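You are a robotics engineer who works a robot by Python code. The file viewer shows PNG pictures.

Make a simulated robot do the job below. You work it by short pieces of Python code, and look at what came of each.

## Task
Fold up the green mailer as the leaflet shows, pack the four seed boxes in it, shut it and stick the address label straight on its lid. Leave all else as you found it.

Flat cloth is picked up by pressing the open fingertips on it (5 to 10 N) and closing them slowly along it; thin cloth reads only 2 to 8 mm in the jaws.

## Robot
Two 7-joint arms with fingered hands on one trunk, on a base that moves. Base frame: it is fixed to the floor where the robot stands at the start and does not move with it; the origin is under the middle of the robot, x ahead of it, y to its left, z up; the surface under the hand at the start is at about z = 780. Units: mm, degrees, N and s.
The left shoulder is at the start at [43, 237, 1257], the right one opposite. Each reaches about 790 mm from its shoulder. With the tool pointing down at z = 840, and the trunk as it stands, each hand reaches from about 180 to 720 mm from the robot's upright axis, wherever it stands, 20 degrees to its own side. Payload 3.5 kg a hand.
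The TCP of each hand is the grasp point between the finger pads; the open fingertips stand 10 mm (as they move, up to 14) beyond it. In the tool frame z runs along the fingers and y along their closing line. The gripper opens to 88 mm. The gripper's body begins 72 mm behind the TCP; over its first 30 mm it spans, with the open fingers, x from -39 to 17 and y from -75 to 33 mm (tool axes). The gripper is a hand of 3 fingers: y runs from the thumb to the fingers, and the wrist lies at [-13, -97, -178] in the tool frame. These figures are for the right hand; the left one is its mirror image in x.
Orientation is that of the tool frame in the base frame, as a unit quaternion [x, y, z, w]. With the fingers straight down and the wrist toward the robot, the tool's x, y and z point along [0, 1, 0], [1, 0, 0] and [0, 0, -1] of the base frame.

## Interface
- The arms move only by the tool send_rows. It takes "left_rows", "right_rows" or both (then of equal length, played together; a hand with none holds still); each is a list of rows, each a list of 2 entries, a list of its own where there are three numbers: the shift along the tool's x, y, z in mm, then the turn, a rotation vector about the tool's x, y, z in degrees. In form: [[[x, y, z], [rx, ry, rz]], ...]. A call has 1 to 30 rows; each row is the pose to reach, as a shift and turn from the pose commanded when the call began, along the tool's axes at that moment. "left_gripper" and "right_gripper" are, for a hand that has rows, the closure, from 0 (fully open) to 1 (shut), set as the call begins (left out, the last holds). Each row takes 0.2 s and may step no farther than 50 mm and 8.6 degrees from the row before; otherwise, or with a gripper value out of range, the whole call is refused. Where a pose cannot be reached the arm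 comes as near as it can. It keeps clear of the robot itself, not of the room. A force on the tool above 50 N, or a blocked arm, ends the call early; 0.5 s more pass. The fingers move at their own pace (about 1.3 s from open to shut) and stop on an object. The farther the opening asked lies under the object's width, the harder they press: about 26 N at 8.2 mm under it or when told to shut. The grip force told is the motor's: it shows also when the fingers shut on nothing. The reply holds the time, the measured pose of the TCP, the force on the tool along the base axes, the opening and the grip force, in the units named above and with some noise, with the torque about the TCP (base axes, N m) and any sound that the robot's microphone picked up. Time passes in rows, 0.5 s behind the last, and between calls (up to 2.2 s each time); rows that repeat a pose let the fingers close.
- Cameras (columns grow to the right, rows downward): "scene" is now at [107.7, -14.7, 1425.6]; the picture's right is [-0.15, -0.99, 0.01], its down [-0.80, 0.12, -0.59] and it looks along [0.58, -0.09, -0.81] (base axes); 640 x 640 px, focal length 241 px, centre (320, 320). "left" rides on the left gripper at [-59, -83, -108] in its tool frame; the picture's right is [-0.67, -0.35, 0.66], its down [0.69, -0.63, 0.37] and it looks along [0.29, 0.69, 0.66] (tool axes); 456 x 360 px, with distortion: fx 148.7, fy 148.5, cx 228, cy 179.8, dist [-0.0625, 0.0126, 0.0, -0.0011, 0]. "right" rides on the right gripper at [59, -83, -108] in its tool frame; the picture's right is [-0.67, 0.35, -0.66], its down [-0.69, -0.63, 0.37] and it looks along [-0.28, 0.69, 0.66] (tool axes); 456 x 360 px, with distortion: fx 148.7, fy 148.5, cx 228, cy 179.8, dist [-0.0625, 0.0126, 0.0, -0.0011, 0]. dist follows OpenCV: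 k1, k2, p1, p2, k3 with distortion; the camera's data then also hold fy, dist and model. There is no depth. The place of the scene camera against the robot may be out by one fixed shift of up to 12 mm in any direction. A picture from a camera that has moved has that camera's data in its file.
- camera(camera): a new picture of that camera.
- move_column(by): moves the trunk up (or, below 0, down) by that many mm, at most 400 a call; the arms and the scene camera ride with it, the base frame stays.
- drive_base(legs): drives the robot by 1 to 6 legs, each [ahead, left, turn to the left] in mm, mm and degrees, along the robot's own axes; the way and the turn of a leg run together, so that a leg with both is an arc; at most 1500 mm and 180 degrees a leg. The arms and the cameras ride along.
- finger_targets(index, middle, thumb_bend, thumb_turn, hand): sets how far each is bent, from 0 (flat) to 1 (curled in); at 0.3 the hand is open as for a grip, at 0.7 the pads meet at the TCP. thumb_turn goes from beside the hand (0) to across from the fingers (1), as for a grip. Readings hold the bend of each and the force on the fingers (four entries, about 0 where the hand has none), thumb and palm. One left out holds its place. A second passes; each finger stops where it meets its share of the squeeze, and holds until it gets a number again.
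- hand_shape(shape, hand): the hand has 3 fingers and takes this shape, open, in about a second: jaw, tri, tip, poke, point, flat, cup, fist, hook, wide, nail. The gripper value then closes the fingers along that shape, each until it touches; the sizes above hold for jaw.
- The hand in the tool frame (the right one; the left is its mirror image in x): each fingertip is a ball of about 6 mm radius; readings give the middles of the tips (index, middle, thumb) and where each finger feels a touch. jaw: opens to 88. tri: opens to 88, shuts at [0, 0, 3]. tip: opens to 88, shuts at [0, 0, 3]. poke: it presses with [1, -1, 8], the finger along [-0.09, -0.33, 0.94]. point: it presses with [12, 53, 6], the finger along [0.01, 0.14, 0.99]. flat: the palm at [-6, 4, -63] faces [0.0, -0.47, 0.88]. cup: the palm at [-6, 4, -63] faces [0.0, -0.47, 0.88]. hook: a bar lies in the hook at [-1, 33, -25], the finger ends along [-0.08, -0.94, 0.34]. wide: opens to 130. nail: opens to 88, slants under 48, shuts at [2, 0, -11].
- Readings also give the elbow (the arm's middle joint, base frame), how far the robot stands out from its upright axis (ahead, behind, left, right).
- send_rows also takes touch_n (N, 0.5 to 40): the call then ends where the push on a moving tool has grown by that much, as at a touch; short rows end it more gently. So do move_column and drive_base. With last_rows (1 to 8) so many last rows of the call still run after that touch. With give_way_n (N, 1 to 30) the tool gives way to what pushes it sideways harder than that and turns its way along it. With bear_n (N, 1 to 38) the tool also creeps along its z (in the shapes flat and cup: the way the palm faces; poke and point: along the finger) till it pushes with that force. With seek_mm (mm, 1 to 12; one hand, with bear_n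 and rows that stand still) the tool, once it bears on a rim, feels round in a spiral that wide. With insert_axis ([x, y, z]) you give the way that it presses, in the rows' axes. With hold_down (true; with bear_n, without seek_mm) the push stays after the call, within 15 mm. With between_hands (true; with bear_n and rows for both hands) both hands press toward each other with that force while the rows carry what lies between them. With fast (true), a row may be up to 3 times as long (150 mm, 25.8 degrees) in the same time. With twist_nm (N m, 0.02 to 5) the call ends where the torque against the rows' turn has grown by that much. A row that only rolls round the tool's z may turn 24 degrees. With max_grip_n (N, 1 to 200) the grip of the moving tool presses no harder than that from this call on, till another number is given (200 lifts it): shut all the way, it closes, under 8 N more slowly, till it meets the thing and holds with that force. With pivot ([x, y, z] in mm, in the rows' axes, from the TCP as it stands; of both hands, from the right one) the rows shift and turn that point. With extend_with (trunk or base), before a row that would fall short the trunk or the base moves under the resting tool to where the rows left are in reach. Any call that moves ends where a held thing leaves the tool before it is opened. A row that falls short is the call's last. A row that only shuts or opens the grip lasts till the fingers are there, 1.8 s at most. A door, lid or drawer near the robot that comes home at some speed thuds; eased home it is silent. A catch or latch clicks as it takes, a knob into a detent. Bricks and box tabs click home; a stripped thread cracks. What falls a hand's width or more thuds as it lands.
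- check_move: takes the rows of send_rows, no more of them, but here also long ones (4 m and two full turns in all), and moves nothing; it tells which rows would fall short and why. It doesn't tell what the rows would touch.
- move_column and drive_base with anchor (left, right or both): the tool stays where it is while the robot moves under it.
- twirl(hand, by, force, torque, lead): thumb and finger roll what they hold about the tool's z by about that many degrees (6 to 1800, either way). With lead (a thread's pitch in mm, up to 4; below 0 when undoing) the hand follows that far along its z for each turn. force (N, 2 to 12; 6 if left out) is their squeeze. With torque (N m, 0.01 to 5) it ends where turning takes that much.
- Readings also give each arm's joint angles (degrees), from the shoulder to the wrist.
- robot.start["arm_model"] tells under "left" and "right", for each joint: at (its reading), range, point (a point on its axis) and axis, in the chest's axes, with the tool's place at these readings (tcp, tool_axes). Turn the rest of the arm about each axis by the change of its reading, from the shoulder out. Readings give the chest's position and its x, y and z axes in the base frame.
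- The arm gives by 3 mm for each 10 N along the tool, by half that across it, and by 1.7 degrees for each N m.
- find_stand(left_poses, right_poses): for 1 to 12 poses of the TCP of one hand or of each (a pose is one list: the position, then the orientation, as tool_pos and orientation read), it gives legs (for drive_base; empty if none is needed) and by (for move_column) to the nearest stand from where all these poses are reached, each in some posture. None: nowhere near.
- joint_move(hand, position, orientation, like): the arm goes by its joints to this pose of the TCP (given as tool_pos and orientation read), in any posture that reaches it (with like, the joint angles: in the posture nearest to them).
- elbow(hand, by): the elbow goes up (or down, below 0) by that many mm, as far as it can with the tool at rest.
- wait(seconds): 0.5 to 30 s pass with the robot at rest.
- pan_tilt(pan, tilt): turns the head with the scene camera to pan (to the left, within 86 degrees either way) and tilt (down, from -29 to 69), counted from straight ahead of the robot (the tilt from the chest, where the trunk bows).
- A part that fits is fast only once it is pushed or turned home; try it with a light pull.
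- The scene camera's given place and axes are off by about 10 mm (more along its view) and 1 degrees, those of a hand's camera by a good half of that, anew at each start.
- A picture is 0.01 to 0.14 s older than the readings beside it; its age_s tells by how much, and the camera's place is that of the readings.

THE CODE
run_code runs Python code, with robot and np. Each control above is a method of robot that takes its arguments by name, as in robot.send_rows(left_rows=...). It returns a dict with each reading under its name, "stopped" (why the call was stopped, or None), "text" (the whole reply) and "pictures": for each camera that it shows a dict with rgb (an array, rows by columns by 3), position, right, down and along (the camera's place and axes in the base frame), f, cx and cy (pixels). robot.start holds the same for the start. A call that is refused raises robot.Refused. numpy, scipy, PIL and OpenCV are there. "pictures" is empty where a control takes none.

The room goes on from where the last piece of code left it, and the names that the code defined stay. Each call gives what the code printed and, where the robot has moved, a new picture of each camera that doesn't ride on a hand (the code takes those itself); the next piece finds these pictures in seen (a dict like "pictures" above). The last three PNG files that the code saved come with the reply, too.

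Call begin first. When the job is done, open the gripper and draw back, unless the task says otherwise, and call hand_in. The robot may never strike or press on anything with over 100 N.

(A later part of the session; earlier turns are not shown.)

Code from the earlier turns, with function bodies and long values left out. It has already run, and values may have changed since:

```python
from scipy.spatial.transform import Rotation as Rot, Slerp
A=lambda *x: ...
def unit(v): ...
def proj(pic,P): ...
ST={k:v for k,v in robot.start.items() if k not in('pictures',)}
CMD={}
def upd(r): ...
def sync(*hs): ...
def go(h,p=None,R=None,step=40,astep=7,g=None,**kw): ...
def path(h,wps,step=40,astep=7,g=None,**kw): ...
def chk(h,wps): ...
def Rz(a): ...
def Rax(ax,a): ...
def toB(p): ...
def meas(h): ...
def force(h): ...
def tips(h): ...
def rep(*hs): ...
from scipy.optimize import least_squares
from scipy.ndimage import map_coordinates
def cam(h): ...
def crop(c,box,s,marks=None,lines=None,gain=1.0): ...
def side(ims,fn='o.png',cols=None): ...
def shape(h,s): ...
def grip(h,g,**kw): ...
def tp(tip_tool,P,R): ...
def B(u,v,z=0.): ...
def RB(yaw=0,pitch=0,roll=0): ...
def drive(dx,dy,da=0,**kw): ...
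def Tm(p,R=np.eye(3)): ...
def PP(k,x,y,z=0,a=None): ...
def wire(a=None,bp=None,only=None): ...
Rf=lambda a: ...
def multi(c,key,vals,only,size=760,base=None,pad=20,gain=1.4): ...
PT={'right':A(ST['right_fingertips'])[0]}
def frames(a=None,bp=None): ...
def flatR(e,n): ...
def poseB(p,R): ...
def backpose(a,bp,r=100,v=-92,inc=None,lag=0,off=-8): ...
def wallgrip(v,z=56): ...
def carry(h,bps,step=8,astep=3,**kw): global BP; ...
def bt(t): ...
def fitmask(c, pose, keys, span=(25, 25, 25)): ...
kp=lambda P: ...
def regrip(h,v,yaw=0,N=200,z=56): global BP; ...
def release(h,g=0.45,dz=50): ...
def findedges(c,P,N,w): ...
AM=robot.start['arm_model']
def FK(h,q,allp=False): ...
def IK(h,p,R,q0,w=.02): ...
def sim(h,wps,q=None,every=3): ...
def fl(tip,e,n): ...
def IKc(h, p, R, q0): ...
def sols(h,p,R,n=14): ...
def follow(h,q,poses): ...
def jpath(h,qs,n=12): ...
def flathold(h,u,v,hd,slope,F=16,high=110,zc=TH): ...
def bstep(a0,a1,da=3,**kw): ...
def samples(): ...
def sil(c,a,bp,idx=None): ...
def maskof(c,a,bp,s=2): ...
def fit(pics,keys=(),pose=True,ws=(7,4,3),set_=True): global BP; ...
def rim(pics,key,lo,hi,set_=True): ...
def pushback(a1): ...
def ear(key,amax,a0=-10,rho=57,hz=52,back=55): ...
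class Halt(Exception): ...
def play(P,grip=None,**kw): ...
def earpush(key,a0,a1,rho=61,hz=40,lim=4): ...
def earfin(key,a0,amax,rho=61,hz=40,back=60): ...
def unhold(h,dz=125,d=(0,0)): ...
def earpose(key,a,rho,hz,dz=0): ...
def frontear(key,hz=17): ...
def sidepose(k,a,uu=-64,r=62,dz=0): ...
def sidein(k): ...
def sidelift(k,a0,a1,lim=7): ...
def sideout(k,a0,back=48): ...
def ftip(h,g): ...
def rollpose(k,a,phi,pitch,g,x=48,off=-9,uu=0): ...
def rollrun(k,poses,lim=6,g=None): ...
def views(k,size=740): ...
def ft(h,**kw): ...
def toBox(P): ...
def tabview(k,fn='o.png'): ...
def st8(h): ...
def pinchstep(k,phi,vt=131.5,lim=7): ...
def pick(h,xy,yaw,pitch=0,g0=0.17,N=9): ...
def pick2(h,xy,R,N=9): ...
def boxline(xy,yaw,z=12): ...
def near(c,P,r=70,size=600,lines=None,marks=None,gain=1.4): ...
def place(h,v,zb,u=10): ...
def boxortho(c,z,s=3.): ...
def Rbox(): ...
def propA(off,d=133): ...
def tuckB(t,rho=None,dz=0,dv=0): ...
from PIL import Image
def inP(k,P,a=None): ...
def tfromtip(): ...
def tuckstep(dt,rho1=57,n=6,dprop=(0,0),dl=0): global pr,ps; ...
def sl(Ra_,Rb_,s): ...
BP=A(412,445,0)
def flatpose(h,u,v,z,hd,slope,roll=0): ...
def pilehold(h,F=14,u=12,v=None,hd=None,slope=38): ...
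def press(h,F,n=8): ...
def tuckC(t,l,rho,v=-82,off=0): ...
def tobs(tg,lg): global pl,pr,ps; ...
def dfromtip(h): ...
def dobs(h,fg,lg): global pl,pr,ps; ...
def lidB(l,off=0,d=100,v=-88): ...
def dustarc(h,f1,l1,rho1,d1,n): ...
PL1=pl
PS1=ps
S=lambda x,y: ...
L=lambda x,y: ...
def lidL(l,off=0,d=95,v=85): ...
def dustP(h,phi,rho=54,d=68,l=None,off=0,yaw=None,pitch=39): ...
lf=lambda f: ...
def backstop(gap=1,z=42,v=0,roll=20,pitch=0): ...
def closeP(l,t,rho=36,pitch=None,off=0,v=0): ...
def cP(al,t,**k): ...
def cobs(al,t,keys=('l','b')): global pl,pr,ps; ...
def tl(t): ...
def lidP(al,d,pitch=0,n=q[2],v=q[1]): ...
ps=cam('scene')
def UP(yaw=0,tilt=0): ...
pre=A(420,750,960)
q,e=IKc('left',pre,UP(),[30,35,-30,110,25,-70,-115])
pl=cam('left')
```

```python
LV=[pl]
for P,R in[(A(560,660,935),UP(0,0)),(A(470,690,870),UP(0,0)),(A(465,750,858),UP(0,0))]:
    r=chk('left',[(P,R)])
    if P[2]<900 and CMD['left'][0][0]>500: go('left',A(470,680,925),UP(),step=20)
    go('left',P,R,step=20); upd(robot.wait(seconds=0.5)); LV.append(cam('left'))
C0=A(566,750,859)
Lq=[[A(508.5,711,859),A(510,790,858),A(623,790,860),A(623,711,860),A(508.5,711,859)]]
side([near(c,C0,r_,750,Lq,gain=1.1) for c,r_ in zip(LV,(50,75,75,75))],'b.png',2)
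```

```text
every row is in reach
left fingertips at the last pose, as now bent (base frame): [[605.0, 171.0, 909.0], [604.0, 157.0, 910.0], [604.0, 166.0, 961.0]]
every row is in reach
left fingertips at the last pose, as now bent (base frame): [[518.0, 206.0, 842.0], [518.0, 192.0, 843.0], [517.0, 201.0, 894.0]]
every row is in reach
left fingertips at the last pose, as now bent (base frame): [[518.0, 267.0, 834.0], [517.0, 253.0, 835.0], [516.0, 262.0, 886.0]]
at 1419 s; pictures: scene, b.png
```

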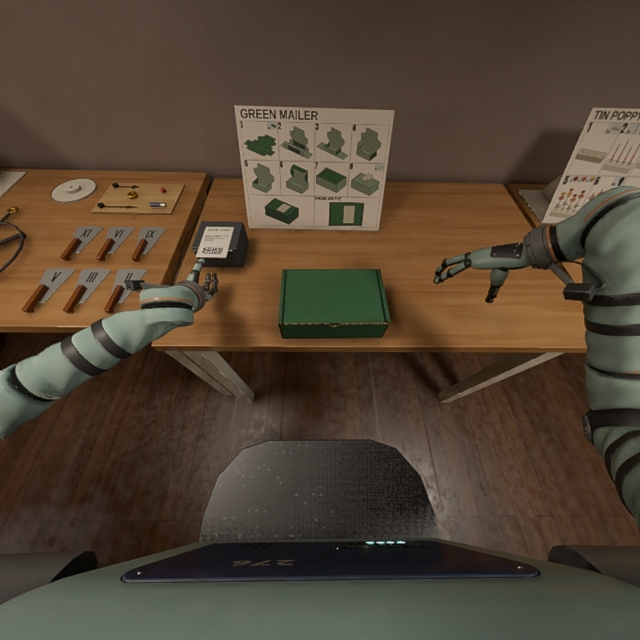

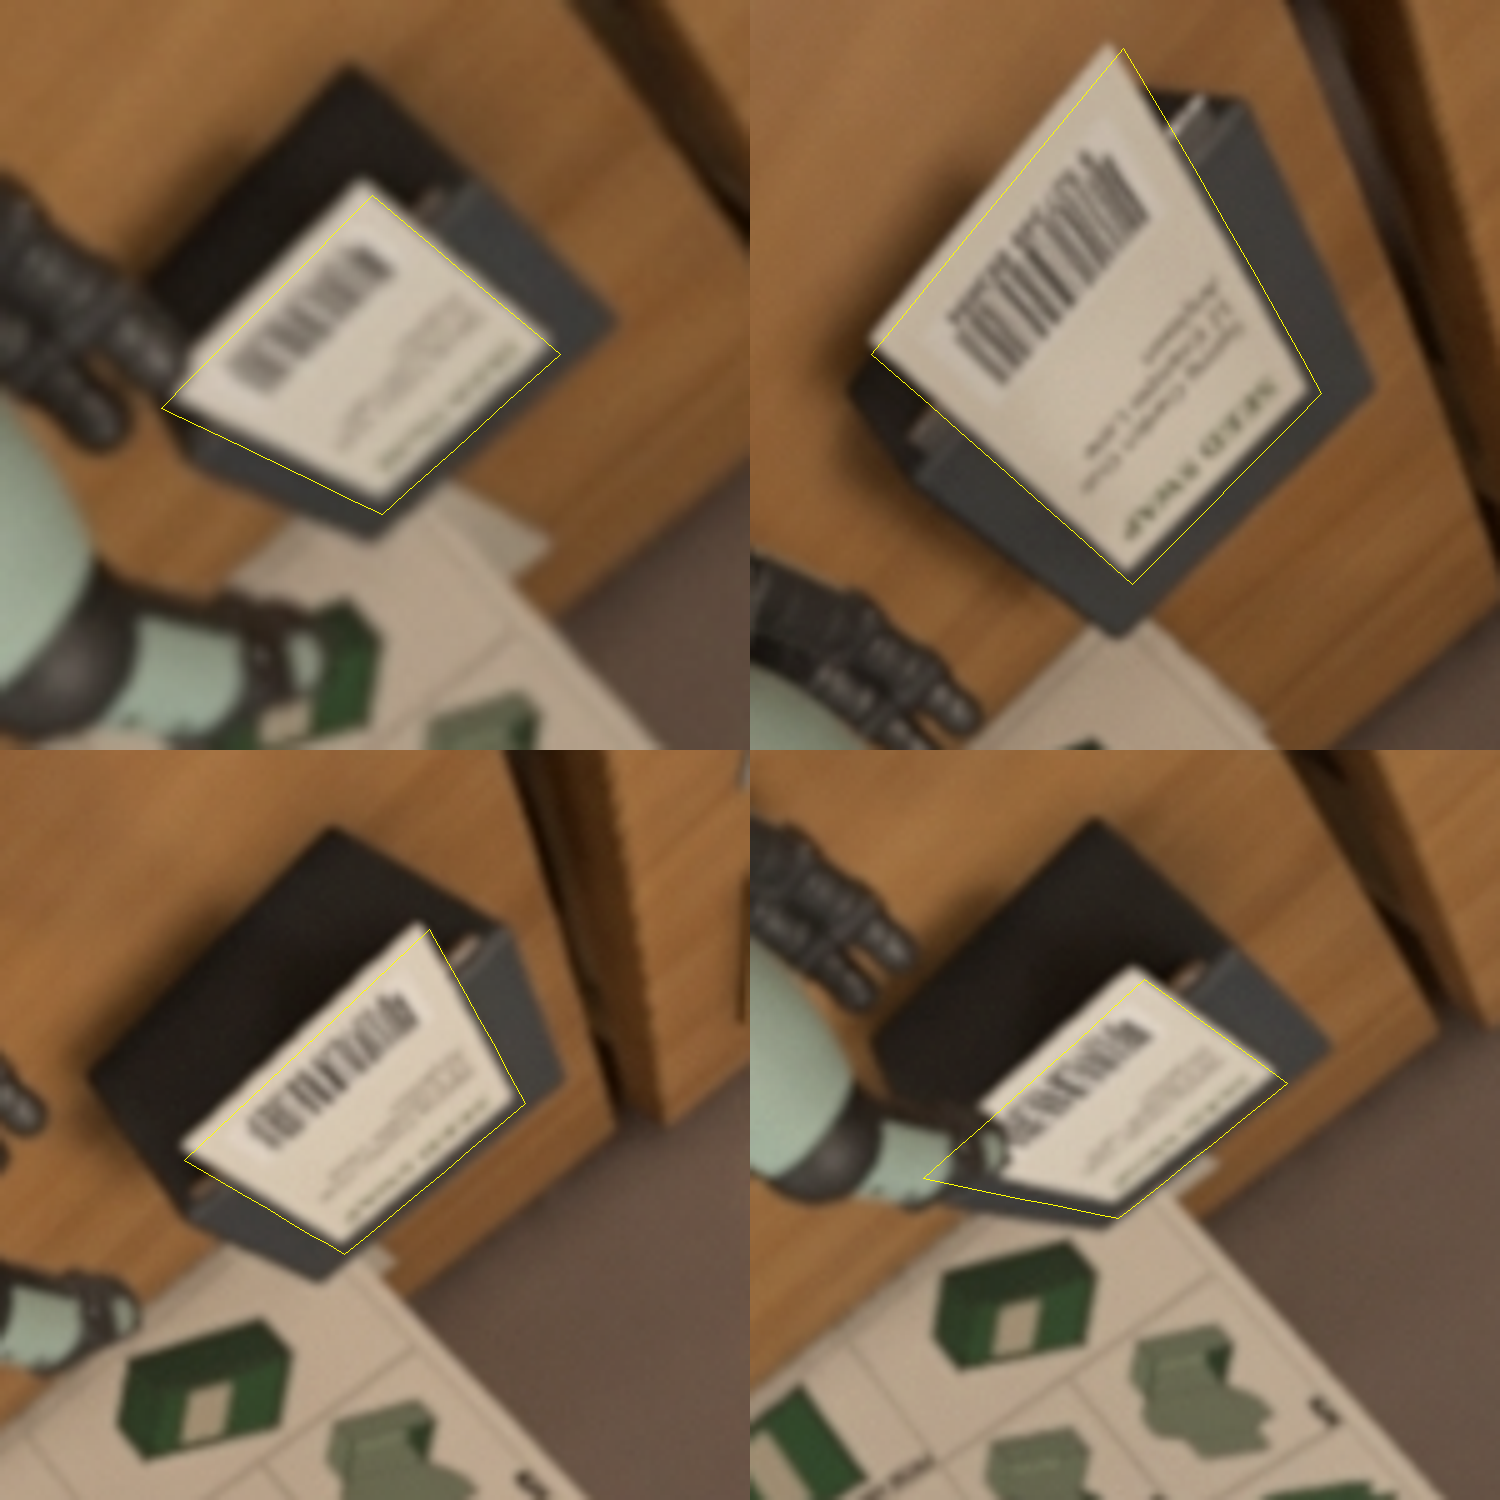

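```python
def labT(x): return Tm(x[:3],Rz(x[3])@Rax([0,1,0],x[4])@Rax([1,0,0],x[5]))   # origin: middle of the near edge
def labC(x): 
    T=labT(x); L,Wd=x[6:8]; return np.array([(T@A(a,b,0,1))[:3] for a,b in[(0,-Wd/2),(L,-Wd/2),(L,Wd/2),(0,Wd/2)]])
def labE(x,n=24):
    C=labC(x); s=np.linspace(.06,.94,n)[:,None]
    return np.concatenate([C[i]+(C[(i+1)%4]-C[i])*s for i in range(4)]),np.concatenate([np.tile(unit(C[(i+1)%4]-C[i]),(n,1)) for i in range(4)])
def white(c):
    f=np.asarray(c['rgb'],float); return f[...,2]
def labfit(pics,x0,free=range(8),ws=(5,3,2.5),prior=.02,thr=35,verbose=True):
    x=A(x0).copy(); free=list(free)
    for w in ws:
        OBS=[]
        for c in pics:
            g=white(c); P,T=labE(x); u=proj(c,P); t=proj(c,P+T)-u; n=np.stack([t[:,1],-t[:,0]],1); n/=np.linalg.norm(n,axis=1,keepdims=True)
            uc=proj(c,labC(x).mean(0))[0]; n*=np.sign(np.sum((u-uc)*n,1))[:,None]
            I=[];U=[]
            for i in range(len(P)):
                ts=np.linspace(-w,w,41); uv=u[i]+ts[:,None]*n[i]
                if uv.min()<1 or uv[:,0].max()>g.shape[1]-1 or uv[:,1].max()>g.shape[0]-1: continue
                s=map_coordinates(g,[uv[:,1]-.5,uv[:,0]-.5],order=1); hi=s[:20].max(); lo=s[-5:].mean()
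                if hi-lo<thr: continue
                sl=(s/255)**2.2; m=((hi/255)**2.2+(lo/255)**2.2)/2; m=(m**(1/2.2)*255+(hi+lo)/2)/2
                j=np.where((s[:-1]>=m)&(s[1:]<m))[0]
                if len(j)==0: continue
                j=j[-1]; k=(s[j]-m)/(s[j]-s[j+1]); I.append(i); U.append(uv[j]+k*(uv[j+1]-uv[j]))
            if I: OBS.append((c,I,n[I],np.array(U)))
        z0=x[free].copy()
        def res(z):
            y=x.copy(); y[free]=z; P,_=labE(y)
            return np.concatenate([np.sum((proj(c,P[I])-U)*n,1) for c,I,n,U in OBS]+[(z-z0)*prior])
        o=least_squares(res,z0,loss='cauchy',f_scale=.4); x[free]=o.x
    if verbose: print('label',x.round(2),'sd',(np.sqrt(np.diag(np.linalg.inv(o.jac.T@o.jac)))*.4).round(2),'n',[len(b[1]) for b in OBS],'med',np.median(np.abs(o.fun)).round(2))
    return x
LX=labfit(LV,[508,750,857,0,0,0,113,77])
LX=labfit(LV+[PL1,PS1],LX)
Lq=[list(labC(LX))+[labC(LX)[0]]]
side([near(c,C0,r_,750,Lq,gain=1.1) for c,r_ in zip(LV,(50,75,75,75))],'b.png',2)
```

```text
label [508.   751.42 854.3   -0.08  -0.19  -0.06 114.79  76.8 ] sd [0.14 0.12 0.18 0.11 0.16 0.21 0.43 0.13] n [96, 95, 96, 84] med 0.15
label [507.71 751.47 855.17  -0.09   0.06  -0.85 114.93  76.73] sd [0.17 0.12 0.26 0.11 0.21 0.27 0.53 0.13] n [96, 95, 96, 82, 79, 96] med 0.39
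at 1419 s; pictures: b.png
```

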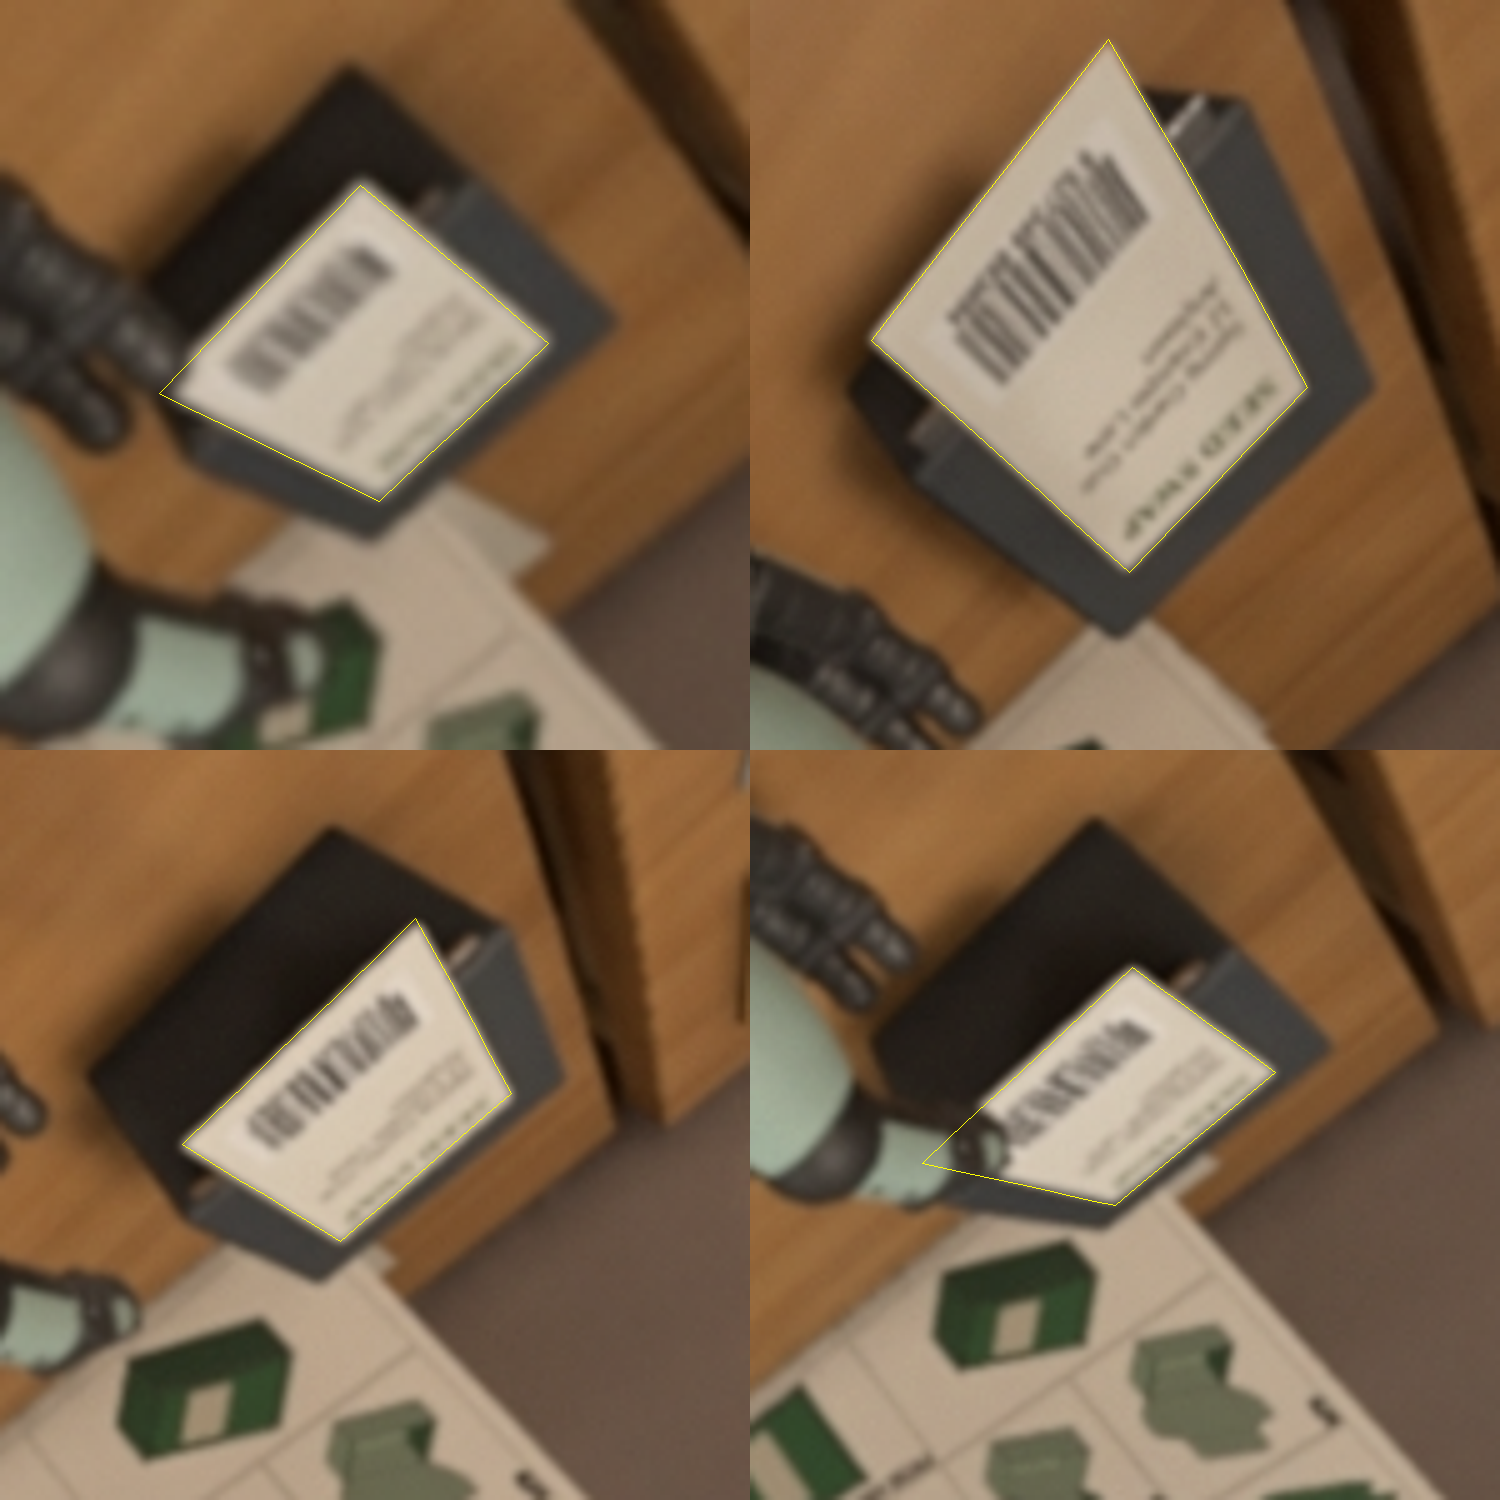

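```python
LX=labfit(LV,LX)
grip('left',0.7)
G=A(517.5,751.4,854.6)
go('left',G+A(-25,0,0),UP(),step=12)
r=go('left',G,UP(),step=4,touch_n=2)
rep('left')
pl=cam('left'); ps=cam('scene')
side([near(pl,G,75,750,None,tips('left'),gain=1.2),near(ps,G,35,750,None,gain=1.2)],'b.png',2)
```

```text
label [508.   751.42 854.3   -0.08  -0.19  -0.06 114.79  76.8 ] sd [0.14 0.12 0.18 0.11 0.16 0.21 0.43 0.13] n [96, 95, 96, 84] med 0.15
t=1423.4 stopped=None
 left p=[517. 751. 854.] z=[1. 0. 0.] y=[ 0. -0. -1.] F=[ 0.5 -0.5 -0.4] gap=25.4 grip=0.0 ff=[0.0, 0.0, 0.0, 0.1, 0.0, 0.0] J=[35, 50, -40, 102, 29, -63, -104]
    tips=[[521.6, 756.4, 835.3], [520.5, 741.9, 835.5], [520.2, 750.4, 874.3]]
at 1423 s; pictures: scene, b.png
```

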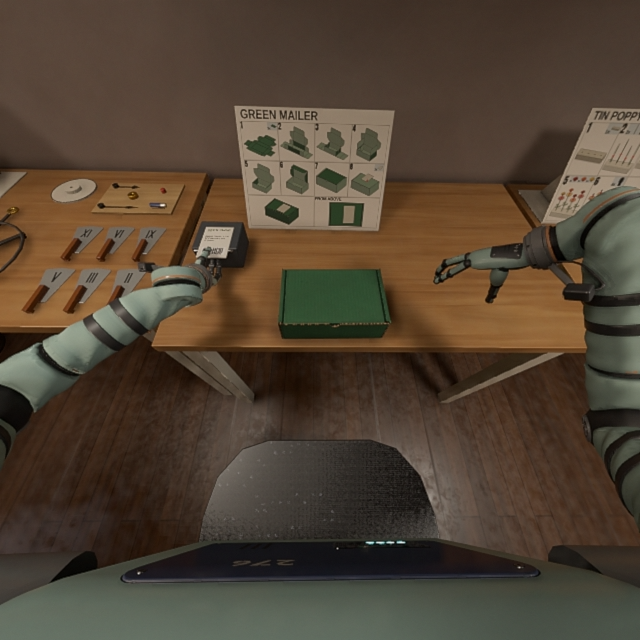

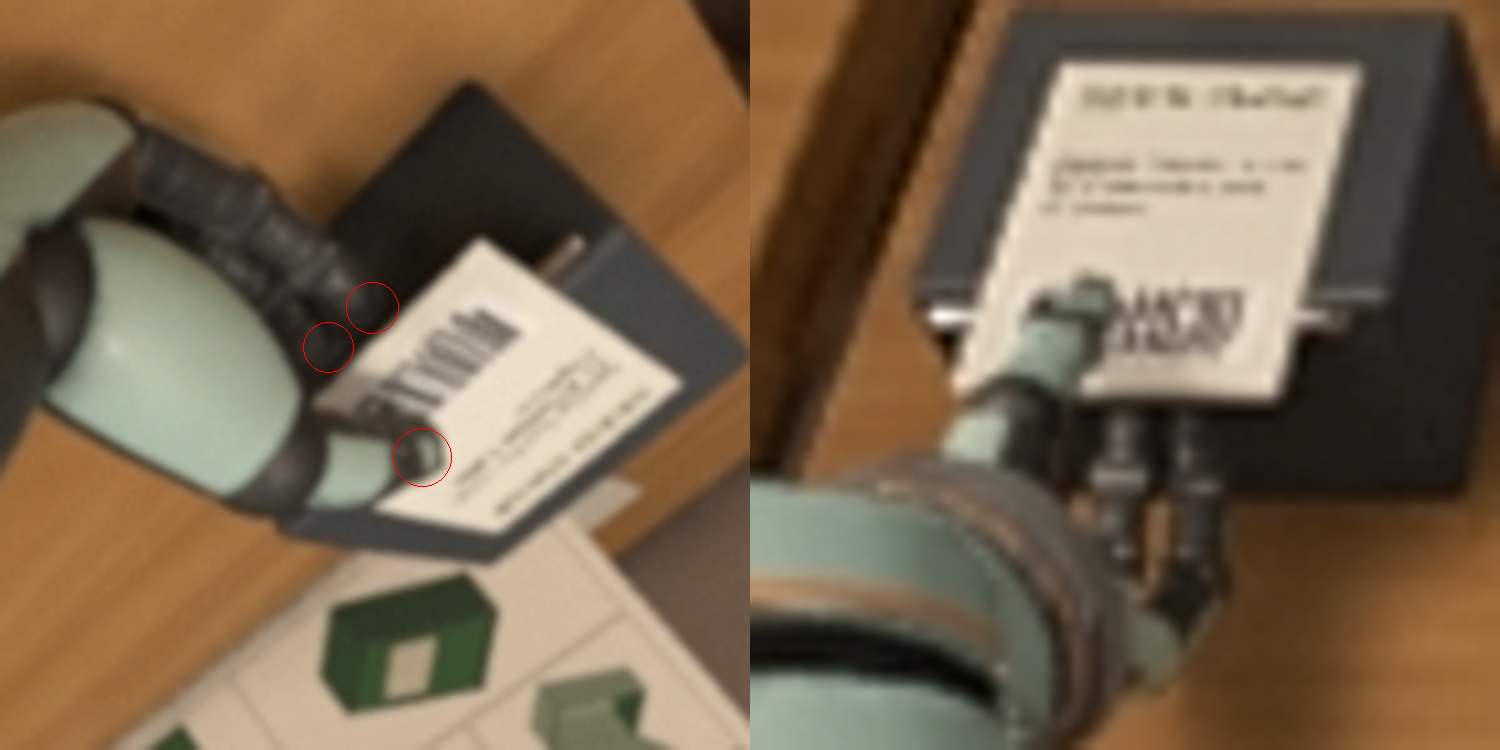

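```python
r=play({'left':[CMD['left']]*5},grip={'left':1.0},max_grip_n=12)
rep('left'); print(ST['left_fingertips']); print([l for l in r['text'].split('\n') if 'sound' in l.lower() or 'hear' in l.lower() or 'touch' in l.lower()])
pl=cam('left'); ps=cam('scene')
Lq=[list(labC(LX))+[labC(LX)[0]]]
side([near(pl,G,75,750,Lq,gain=1.2),near(ps,G,35,750,Lq,gain=1.2)],'b.png',2)
```

```text
t=1425.4 stopped=None
 left p=[516.7 751.  853.8] z=[1. 0. 0.] y=[ 0. -0. -1.] F=[ 0.7 -0.4  0.5] gap=0.0 grip=12.8 ff=[6.9, 3.7, 0.0, 0.0, 10.7, 0.0] J=[35, 50, -40, 102, 29, -63, -104]
    tips=[[518.9, 756.3, 853.3], [519.9, 741.7, 850.9], [519.1, 750.4, 860.2]]
[[-5.3, 0.5, 2.3], [9.3, 2.9, 3.2], [0.7, -6.4, 2.4]]
['left_touch: [[-4.5, -1.5, 3.4], [9.1, -0.9, 3.1], [-0.9, -2.5, 2.0]]']
at 1425 s; pictures: scene, b.png
```

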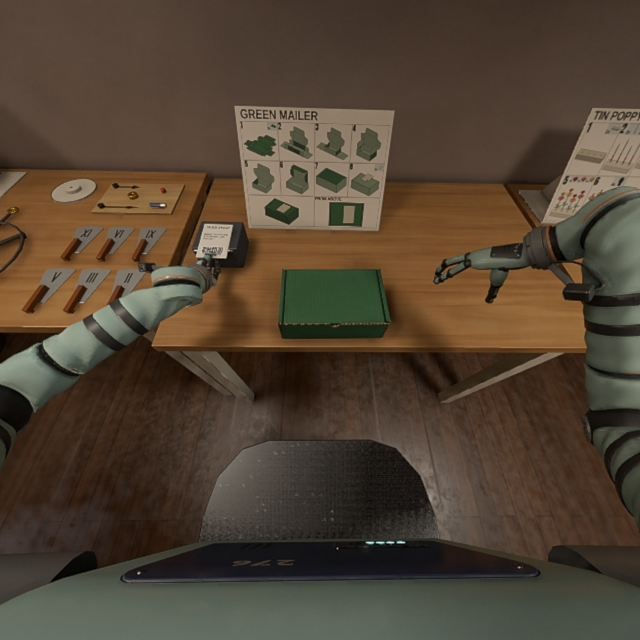

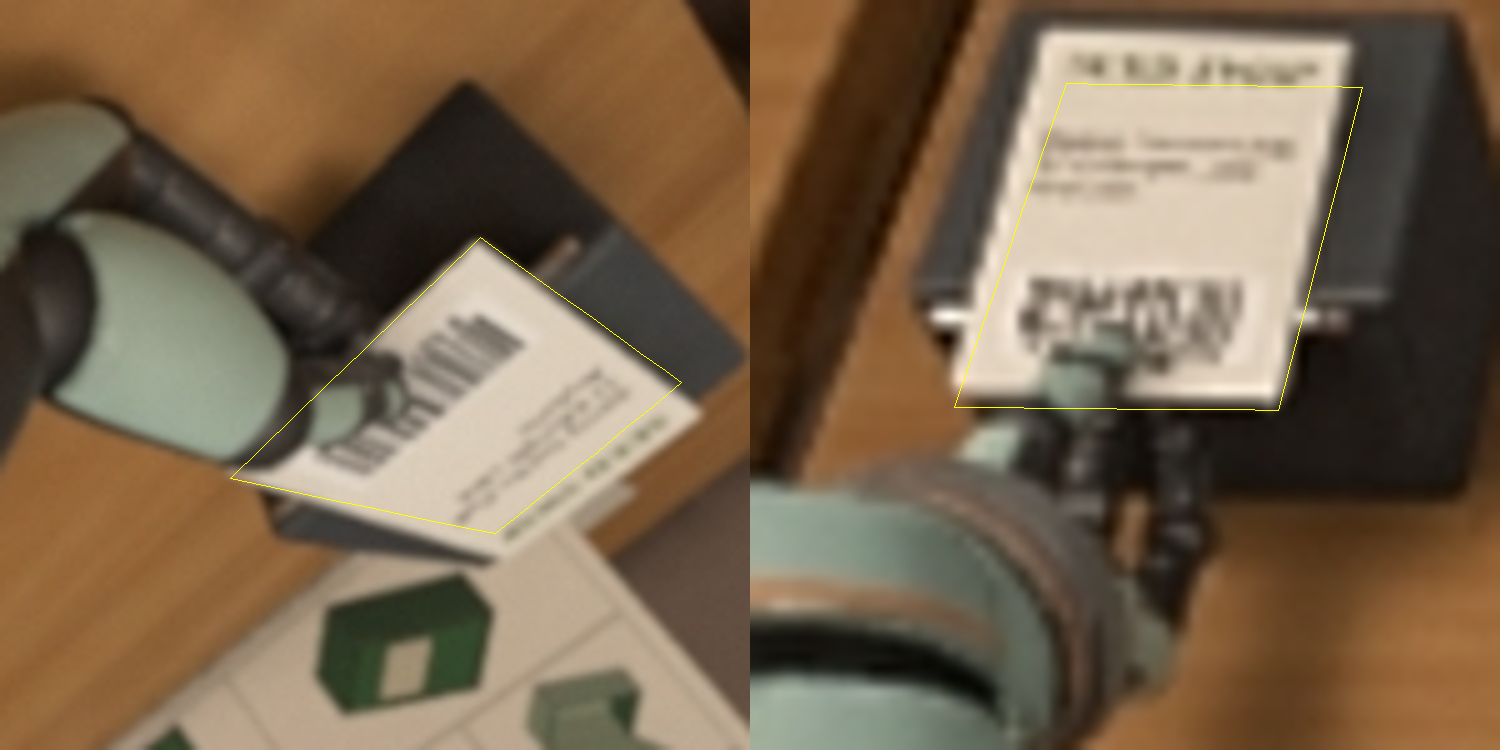

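```python
r=go('left',G+A(-6,0,20),UP(),step=4,touch_n=3)
print(force('left').round(1),ST['left_finger forces'])
go('left',G+A(-50,-30,70),UP(),step=12)
upd(robot.wait(seconds=0.5))
pl=cam('left'); ps=cam('scene'); pr=cam('right')
p,R=meas('left')
x0=A(p[0]-9,p[1],p[2]+0,0,-9,0,114.8,76.8)
LH=labfit([pl,ps],x0,free=range(6),ws=(8,5,3,2.5))
print(p.round(1),ST['left_finger forces'],ST['left_fingertips'])
Lq=[list(labC(LH))+[labC(LH)[0]]]; c0=labC(LH).mean(0)
side([near(pl,c0,75,750,Lq,gain=1.2),near(ps,c0,35,750,Lq,gain=1.2),near(pr,c0,35,750,Lq,gain=1.2)],'b.png',2)
```

```text
[-0.4 -0.  -0.4] [7.8, 4.0, 0.2, 0.1, 11.6, 0.0]
label [461.1  720.81 927.48   1.4   -7.21   4.44 114.8   76.8 ] sd [0.32 0.19 0.3  0.19 0.24 0.26] n [60, 95] med 0.22
[468.7 721.3 924.3] [7.9, 3.9, 0.1, 0.1, 11.8, 0.1] [[-5.5, 2.7, 3.5], [9.3, 2.9, 3.2], [-0.9, -6.3, 1.3]]
at 1429 s; pictures: scene, b.png
```

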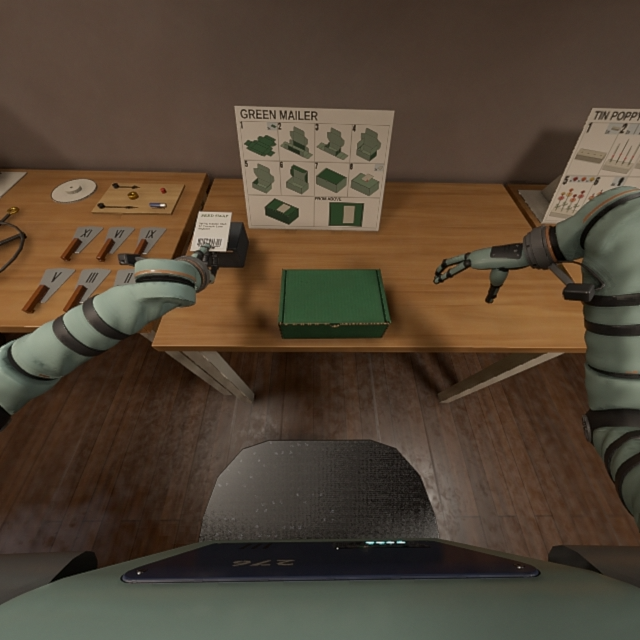

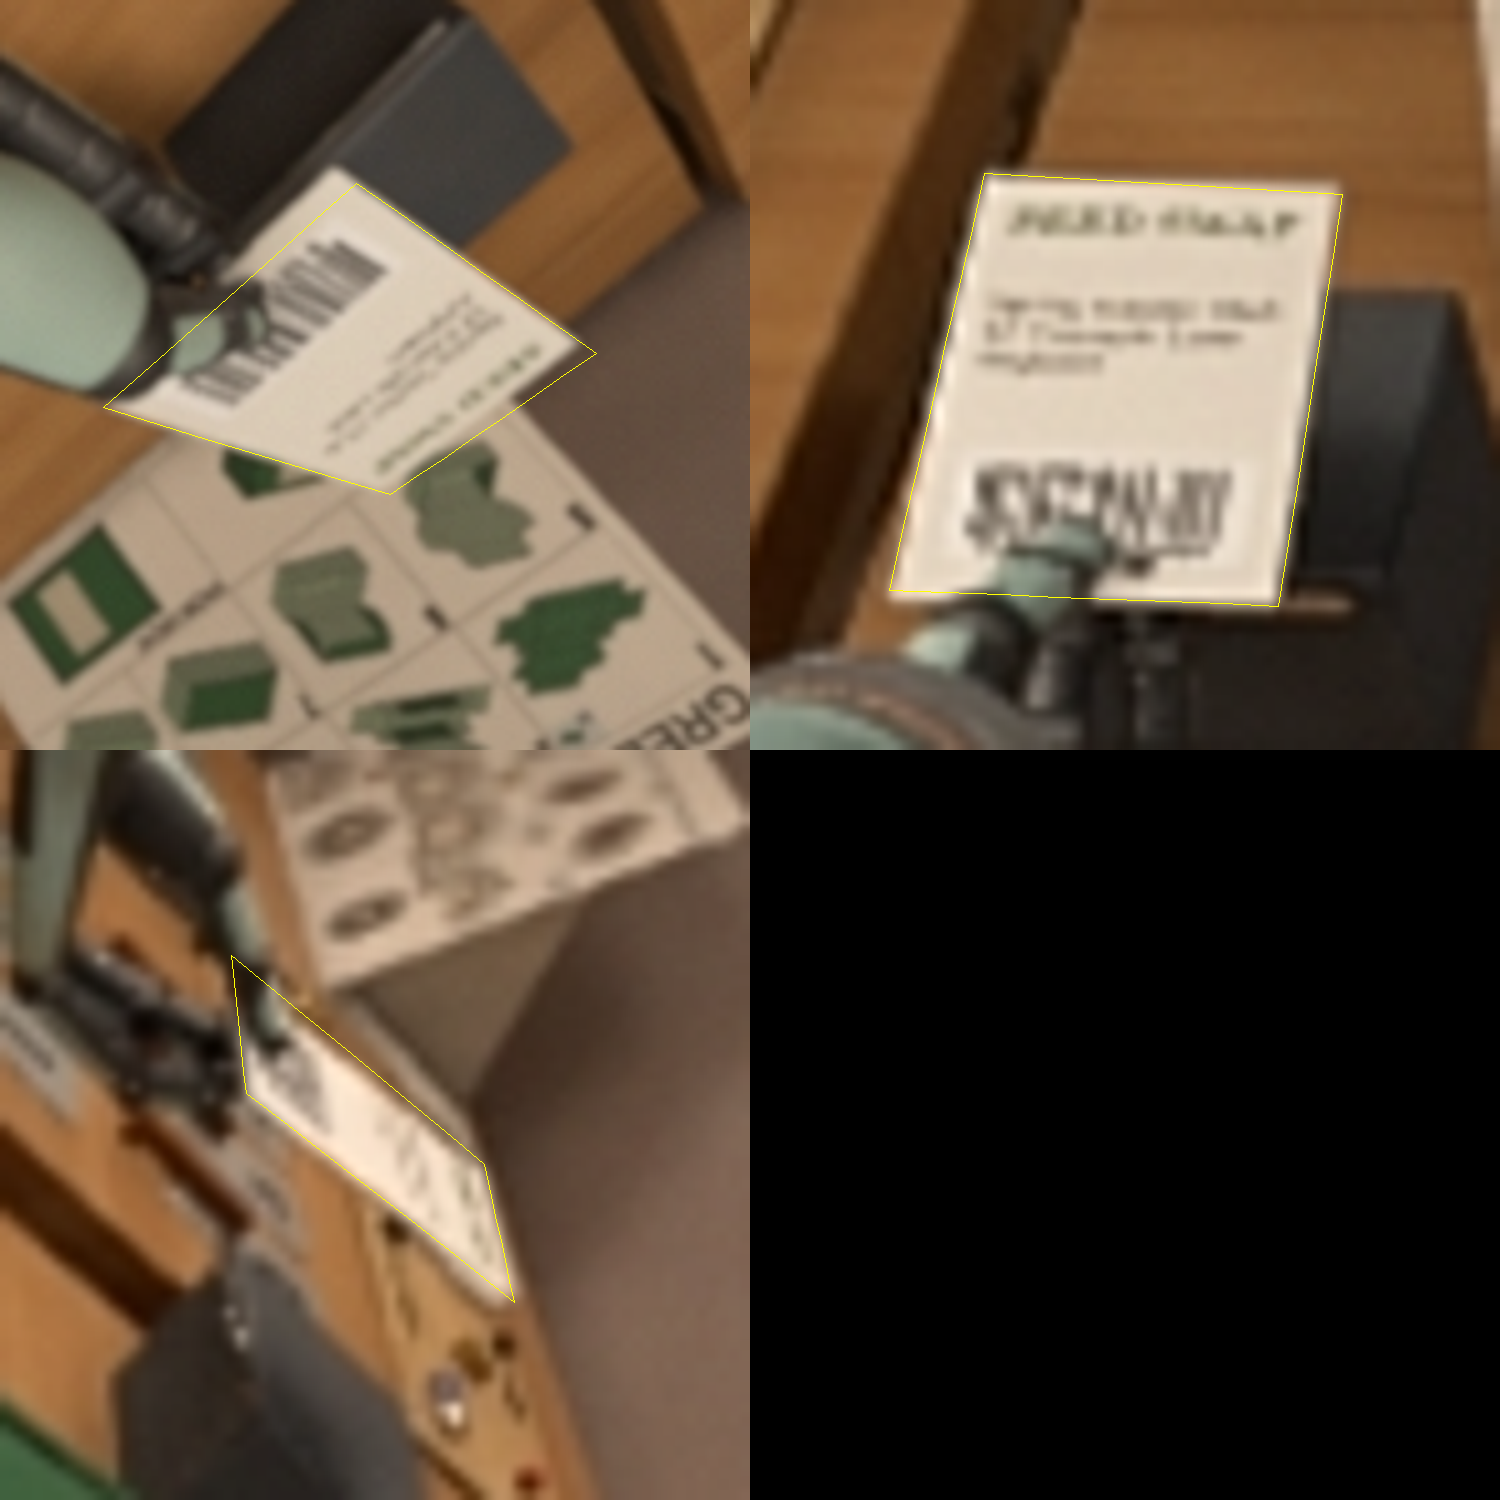

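```python
LH=labfit([pl],A(p[0]-9,p[1],p[2]+0,0,-9,0,114.8,76.8),free=range(6),ws=(6,4,3,2.5))
TLH=np.linalg.inv(Tm(p,R))@labT(LH)
def labnow():
    T=Tm(*meas('left'))@TLH; e=Rot.from_matrix(T[:3,:3]).as_euler('ZYX',degrees=True); return A(*T[:3,3],*e,114.8,76.8)
go('left',A(450,720,965),UP(0,8),step=12)
drive(-35,-135)
shape('right','point')
go('left',A(365,470,955),UP(0,12),step=15)
upd(robot.wait(seconds=0.5))
pl=cam('left'); ps=cam('scene'); pr=cam('right')
print(labnow().round(1)); LH=labfit([pl],labnow(),free=range(6),ws=(5,3,2.5))
fit([ps,pl,pr],[],ws=(8,5,3))
rep()
Lq=[list(labC(LH))+[labC(LH)[0]]]; c0=labC(LH).mean(0)
side([near(pl,c0,110,750,Lq+wire(only=['base','l','sl','sr']),gain=1.2),near(ps,c0,70,750,Lq,gain=1.2),near(pr,c0,70,750,Lq,gain=1.2)],'b.png',2)
```

```text
label [460.36 719.23 923.01   1.46  -7.87   1.58 114.8   76.8 ] sd [0.89 0.27 0.58 0.18 0.22 0.42] n [79] med 0.09
robot (array([-131.3,  345.6]), -0.2)
   !! left off by 3.3 [ 0.6  3.1 -0.9]
[356.9 471.  954.9   1.4   4.1   1.4 114.8  76.8]
label [357.8  472.07 956.9    0.69   5.35   3.4  114.8   76.8 ] sd [0.94 0.32 0.9  0.18 0.18 0.56] n [76] med 0.06
fit [396.5 444.8   1.1] {} sd [0.2 0.3 0.1] n [145, 85, 195] med 0.32
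t=1437.0 stopped=None
 left p=[365.3 473.  954.4] z=[ 0.98  0.   -0.21] y=[-0.21 -0.   -0.98] F=[-0.2  0.4 -0.7] gap=0.0 grip=12.0 ff=[8.5, 4.3, 0.0, 0.0, 12.6, 0.0] J=[50, 39, -45, 130, 70, -130, -64]
    tips=[[367.8, 480.1, 952.8], [367.7, 462.8, 951.7], [368.8, 473.5, 961.1]]
 right p=[315.6  62.7 939.9] z=[-0. -0. -1.] y=[ 0.49  0.87 -0.  ] F=[ 0.2 -0.1  0.6] gap=0.0 grip=0.0 ff=[0.1, 0.0, 0.1, 0.0, 0.1, 0.1] J=[28, 43, 8, 113, 117, -123, 13]
    tips=[[330.3, 111.8, 938.4], [319.2, 53.8, 988.6], [315.8, 92.6, 963.2]]
at 1437 s; pictures: scene, b.png
```

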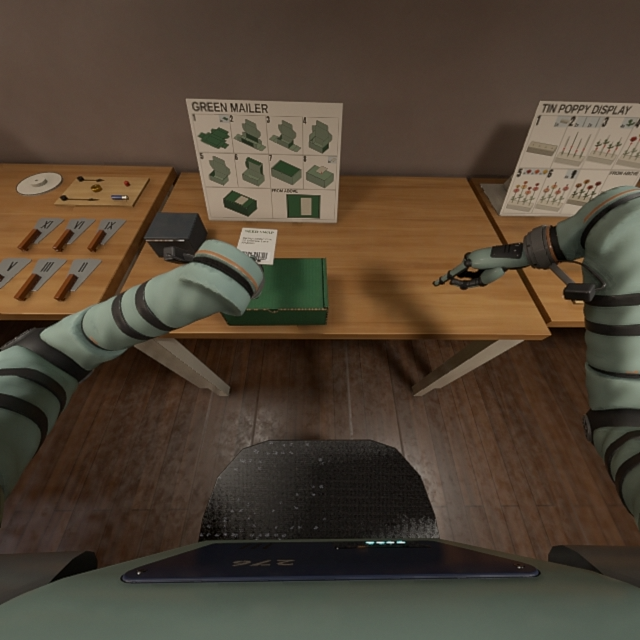

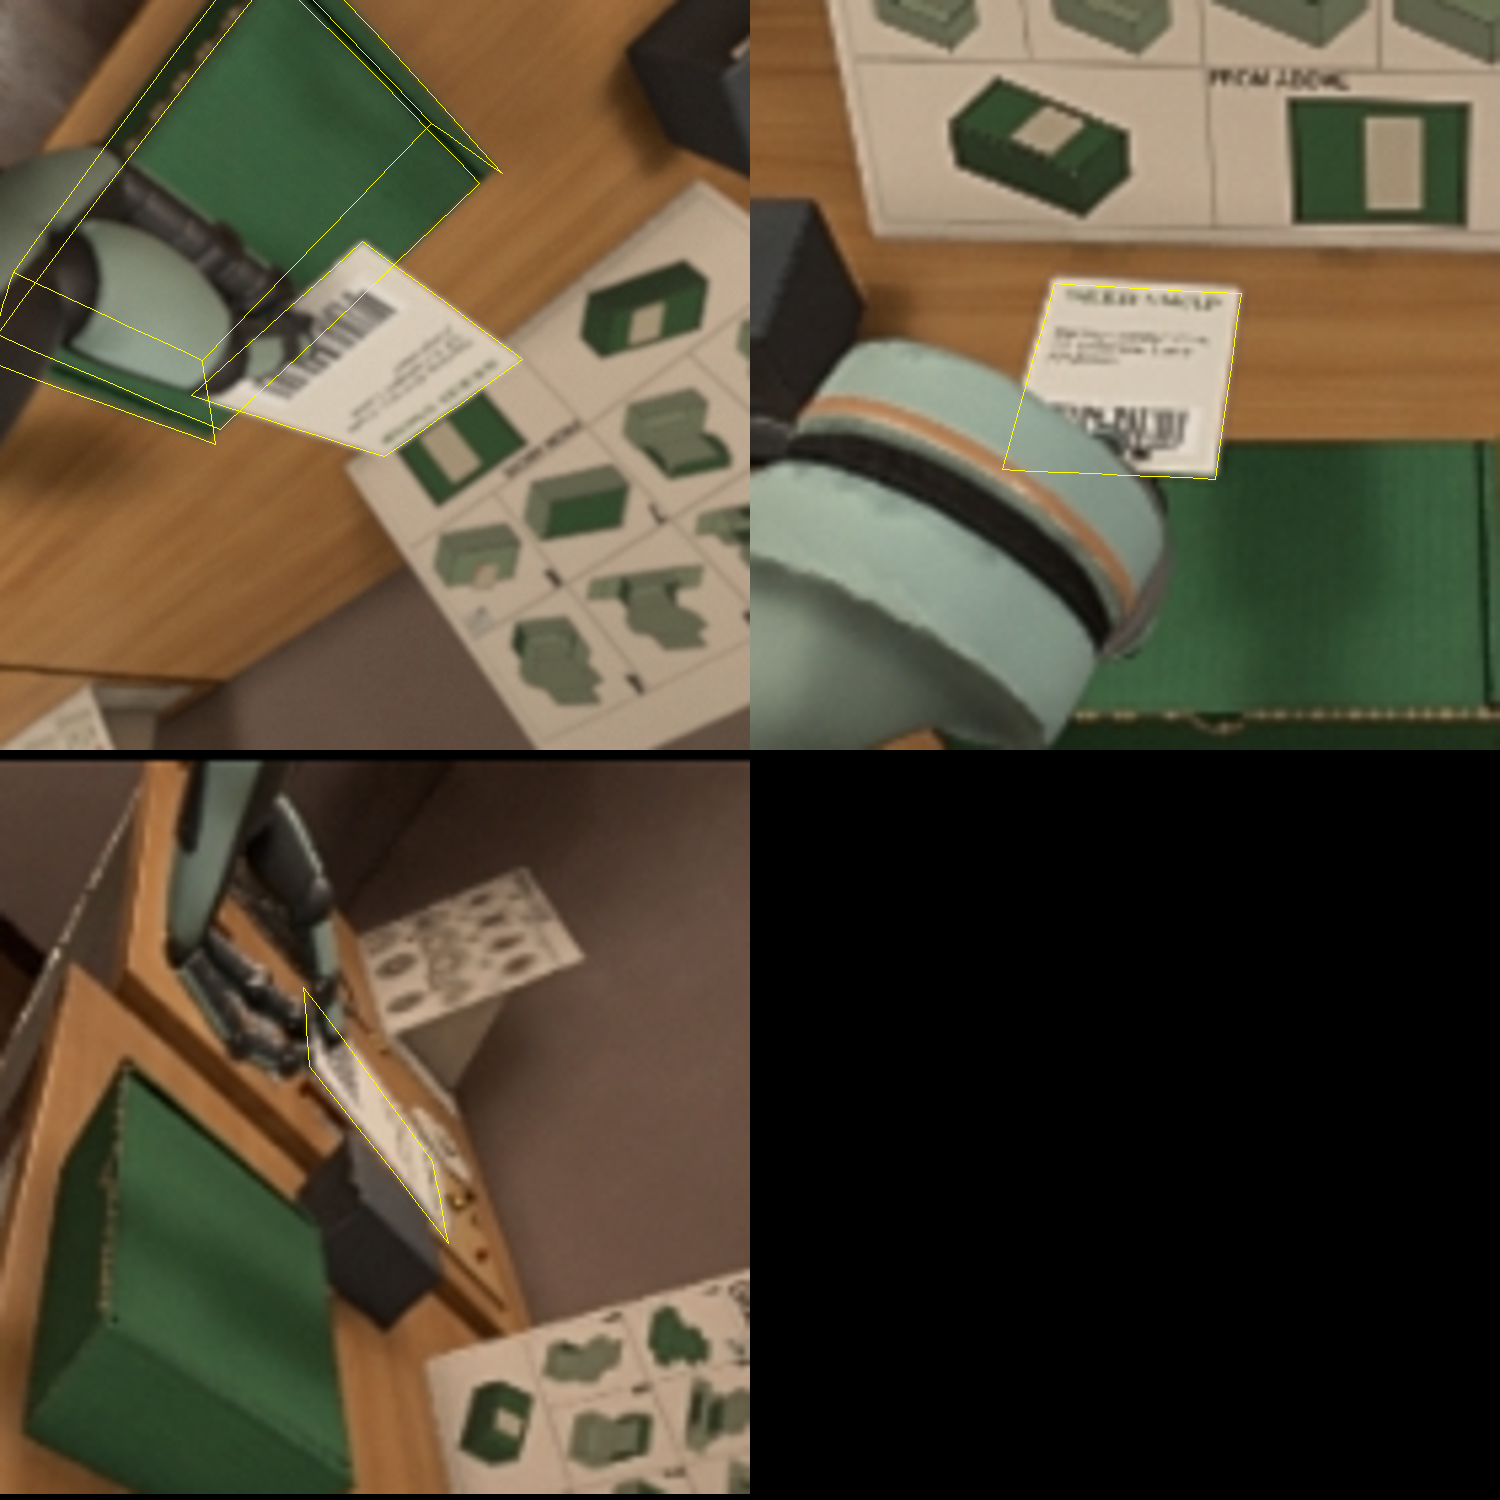

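```python
p,R=meas('left'); LH=labfit([pl,pr],LH,free=range(6),ws=(3,2.5)); TLH=np.linalg.inv(Tm(p,R))@labT(LH)
UF,VL,ZF=55.,-17.,81.6
def labpose(tilt,dz=0,du=0,dv=0,dyaw=0):
    Rl=Rz(BP[2]+dyaw)@Rax([0,1,0],tilt); o=B(UF+du,VL+dv,ZF+dz)-Rl@A(114.8,0,0)
    T=Tm(o,Rl)@np.linalg.inv(TLH); return T[:3,3],T[:3,:3]
Rp=RB(80,22)
def pinP(u,v,z): return tp(PT['right'],B(u,v,z),Rp)
chk('left',[labpose(13,40),labpose(13,0),labpose(13,0,-40)]); chk('right',[pinP(30,-200,150),pinP(45,-130,125),pinP(45,-17,88)])
path('right',[pinP(30,-200,150),pinP(40,-125,125)],step=25)
path('left',[labpose(13,45),labpose(13,15)],step=10)
upd(robot.wait(seconds=0.5))
pl=cam('left'); ps=cam('scene'); pr=cam('right')
print(labnow().round(1)); LH=labfit([pl,pr],labnow(),free=range(6),ws=(4,3,2.5))
fit([ps,pl,pr],[],ws=(5,3))
print([toBox(c).round(1).tolist() for c in labC(LH)])
Lq=[list(labC(LH))+[labC(LH)[0]]]; c0=labC(LH).mean(0)
side([near(pl,c0,120,750,Lq+wire(only=['l','sl','sr']),gain=1.2),near(ps,c0,60,750,Lq,gain=1.2),near(pr,c0,90,750,Lq+wire(only=['l','f']),gain=1.2),near(pr,tips('left')[2],50,750,None,tips('left'),gain=1.6)],'b.png',2)
```

```text
label [356.25 472.55 958.59   0.74   5.53   4.17 114.8   76.8 ] sd [0.37 0.2  0.33 0.19 0.16 0.24] n [75, 69] med 0.2
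every row is in reach
left fingertips at the last pose, as now bent (base frame): [[339.0, -46.0, 880.0], [338.0, -63.0, 881.0], [341.0, -51.0, 889.0]]
every row is in reach
right fingertips at the last pose, as now bent (base frame): [[471.0, -59.0, 866.0], [474.0, -132.0, 891.0], [460.0, -89.0, 880.0]]
[339.2 424.7 903.2   0.9  13.1   0.3 114.8  76.8]
label [338.19 427.18 904.43   0.61  13.56  -0.25 114.8   76.8 ] sd [0.25 0.21 0.24 0.25 0.12 0.19] n [82, 67] med 0.24
fit [396.1 446.6   1.4] {} sd [0.1 0.2 0.1] n [96, 106, 85] med 0.43
[[-58.8, -56.5, 124.3], [52.7, -57.9, 97.4], [53.7, 18.9, 97.0], [-57.9, 20.3, 124.0]]
at 1443 s; pictures: scene, b.png
```

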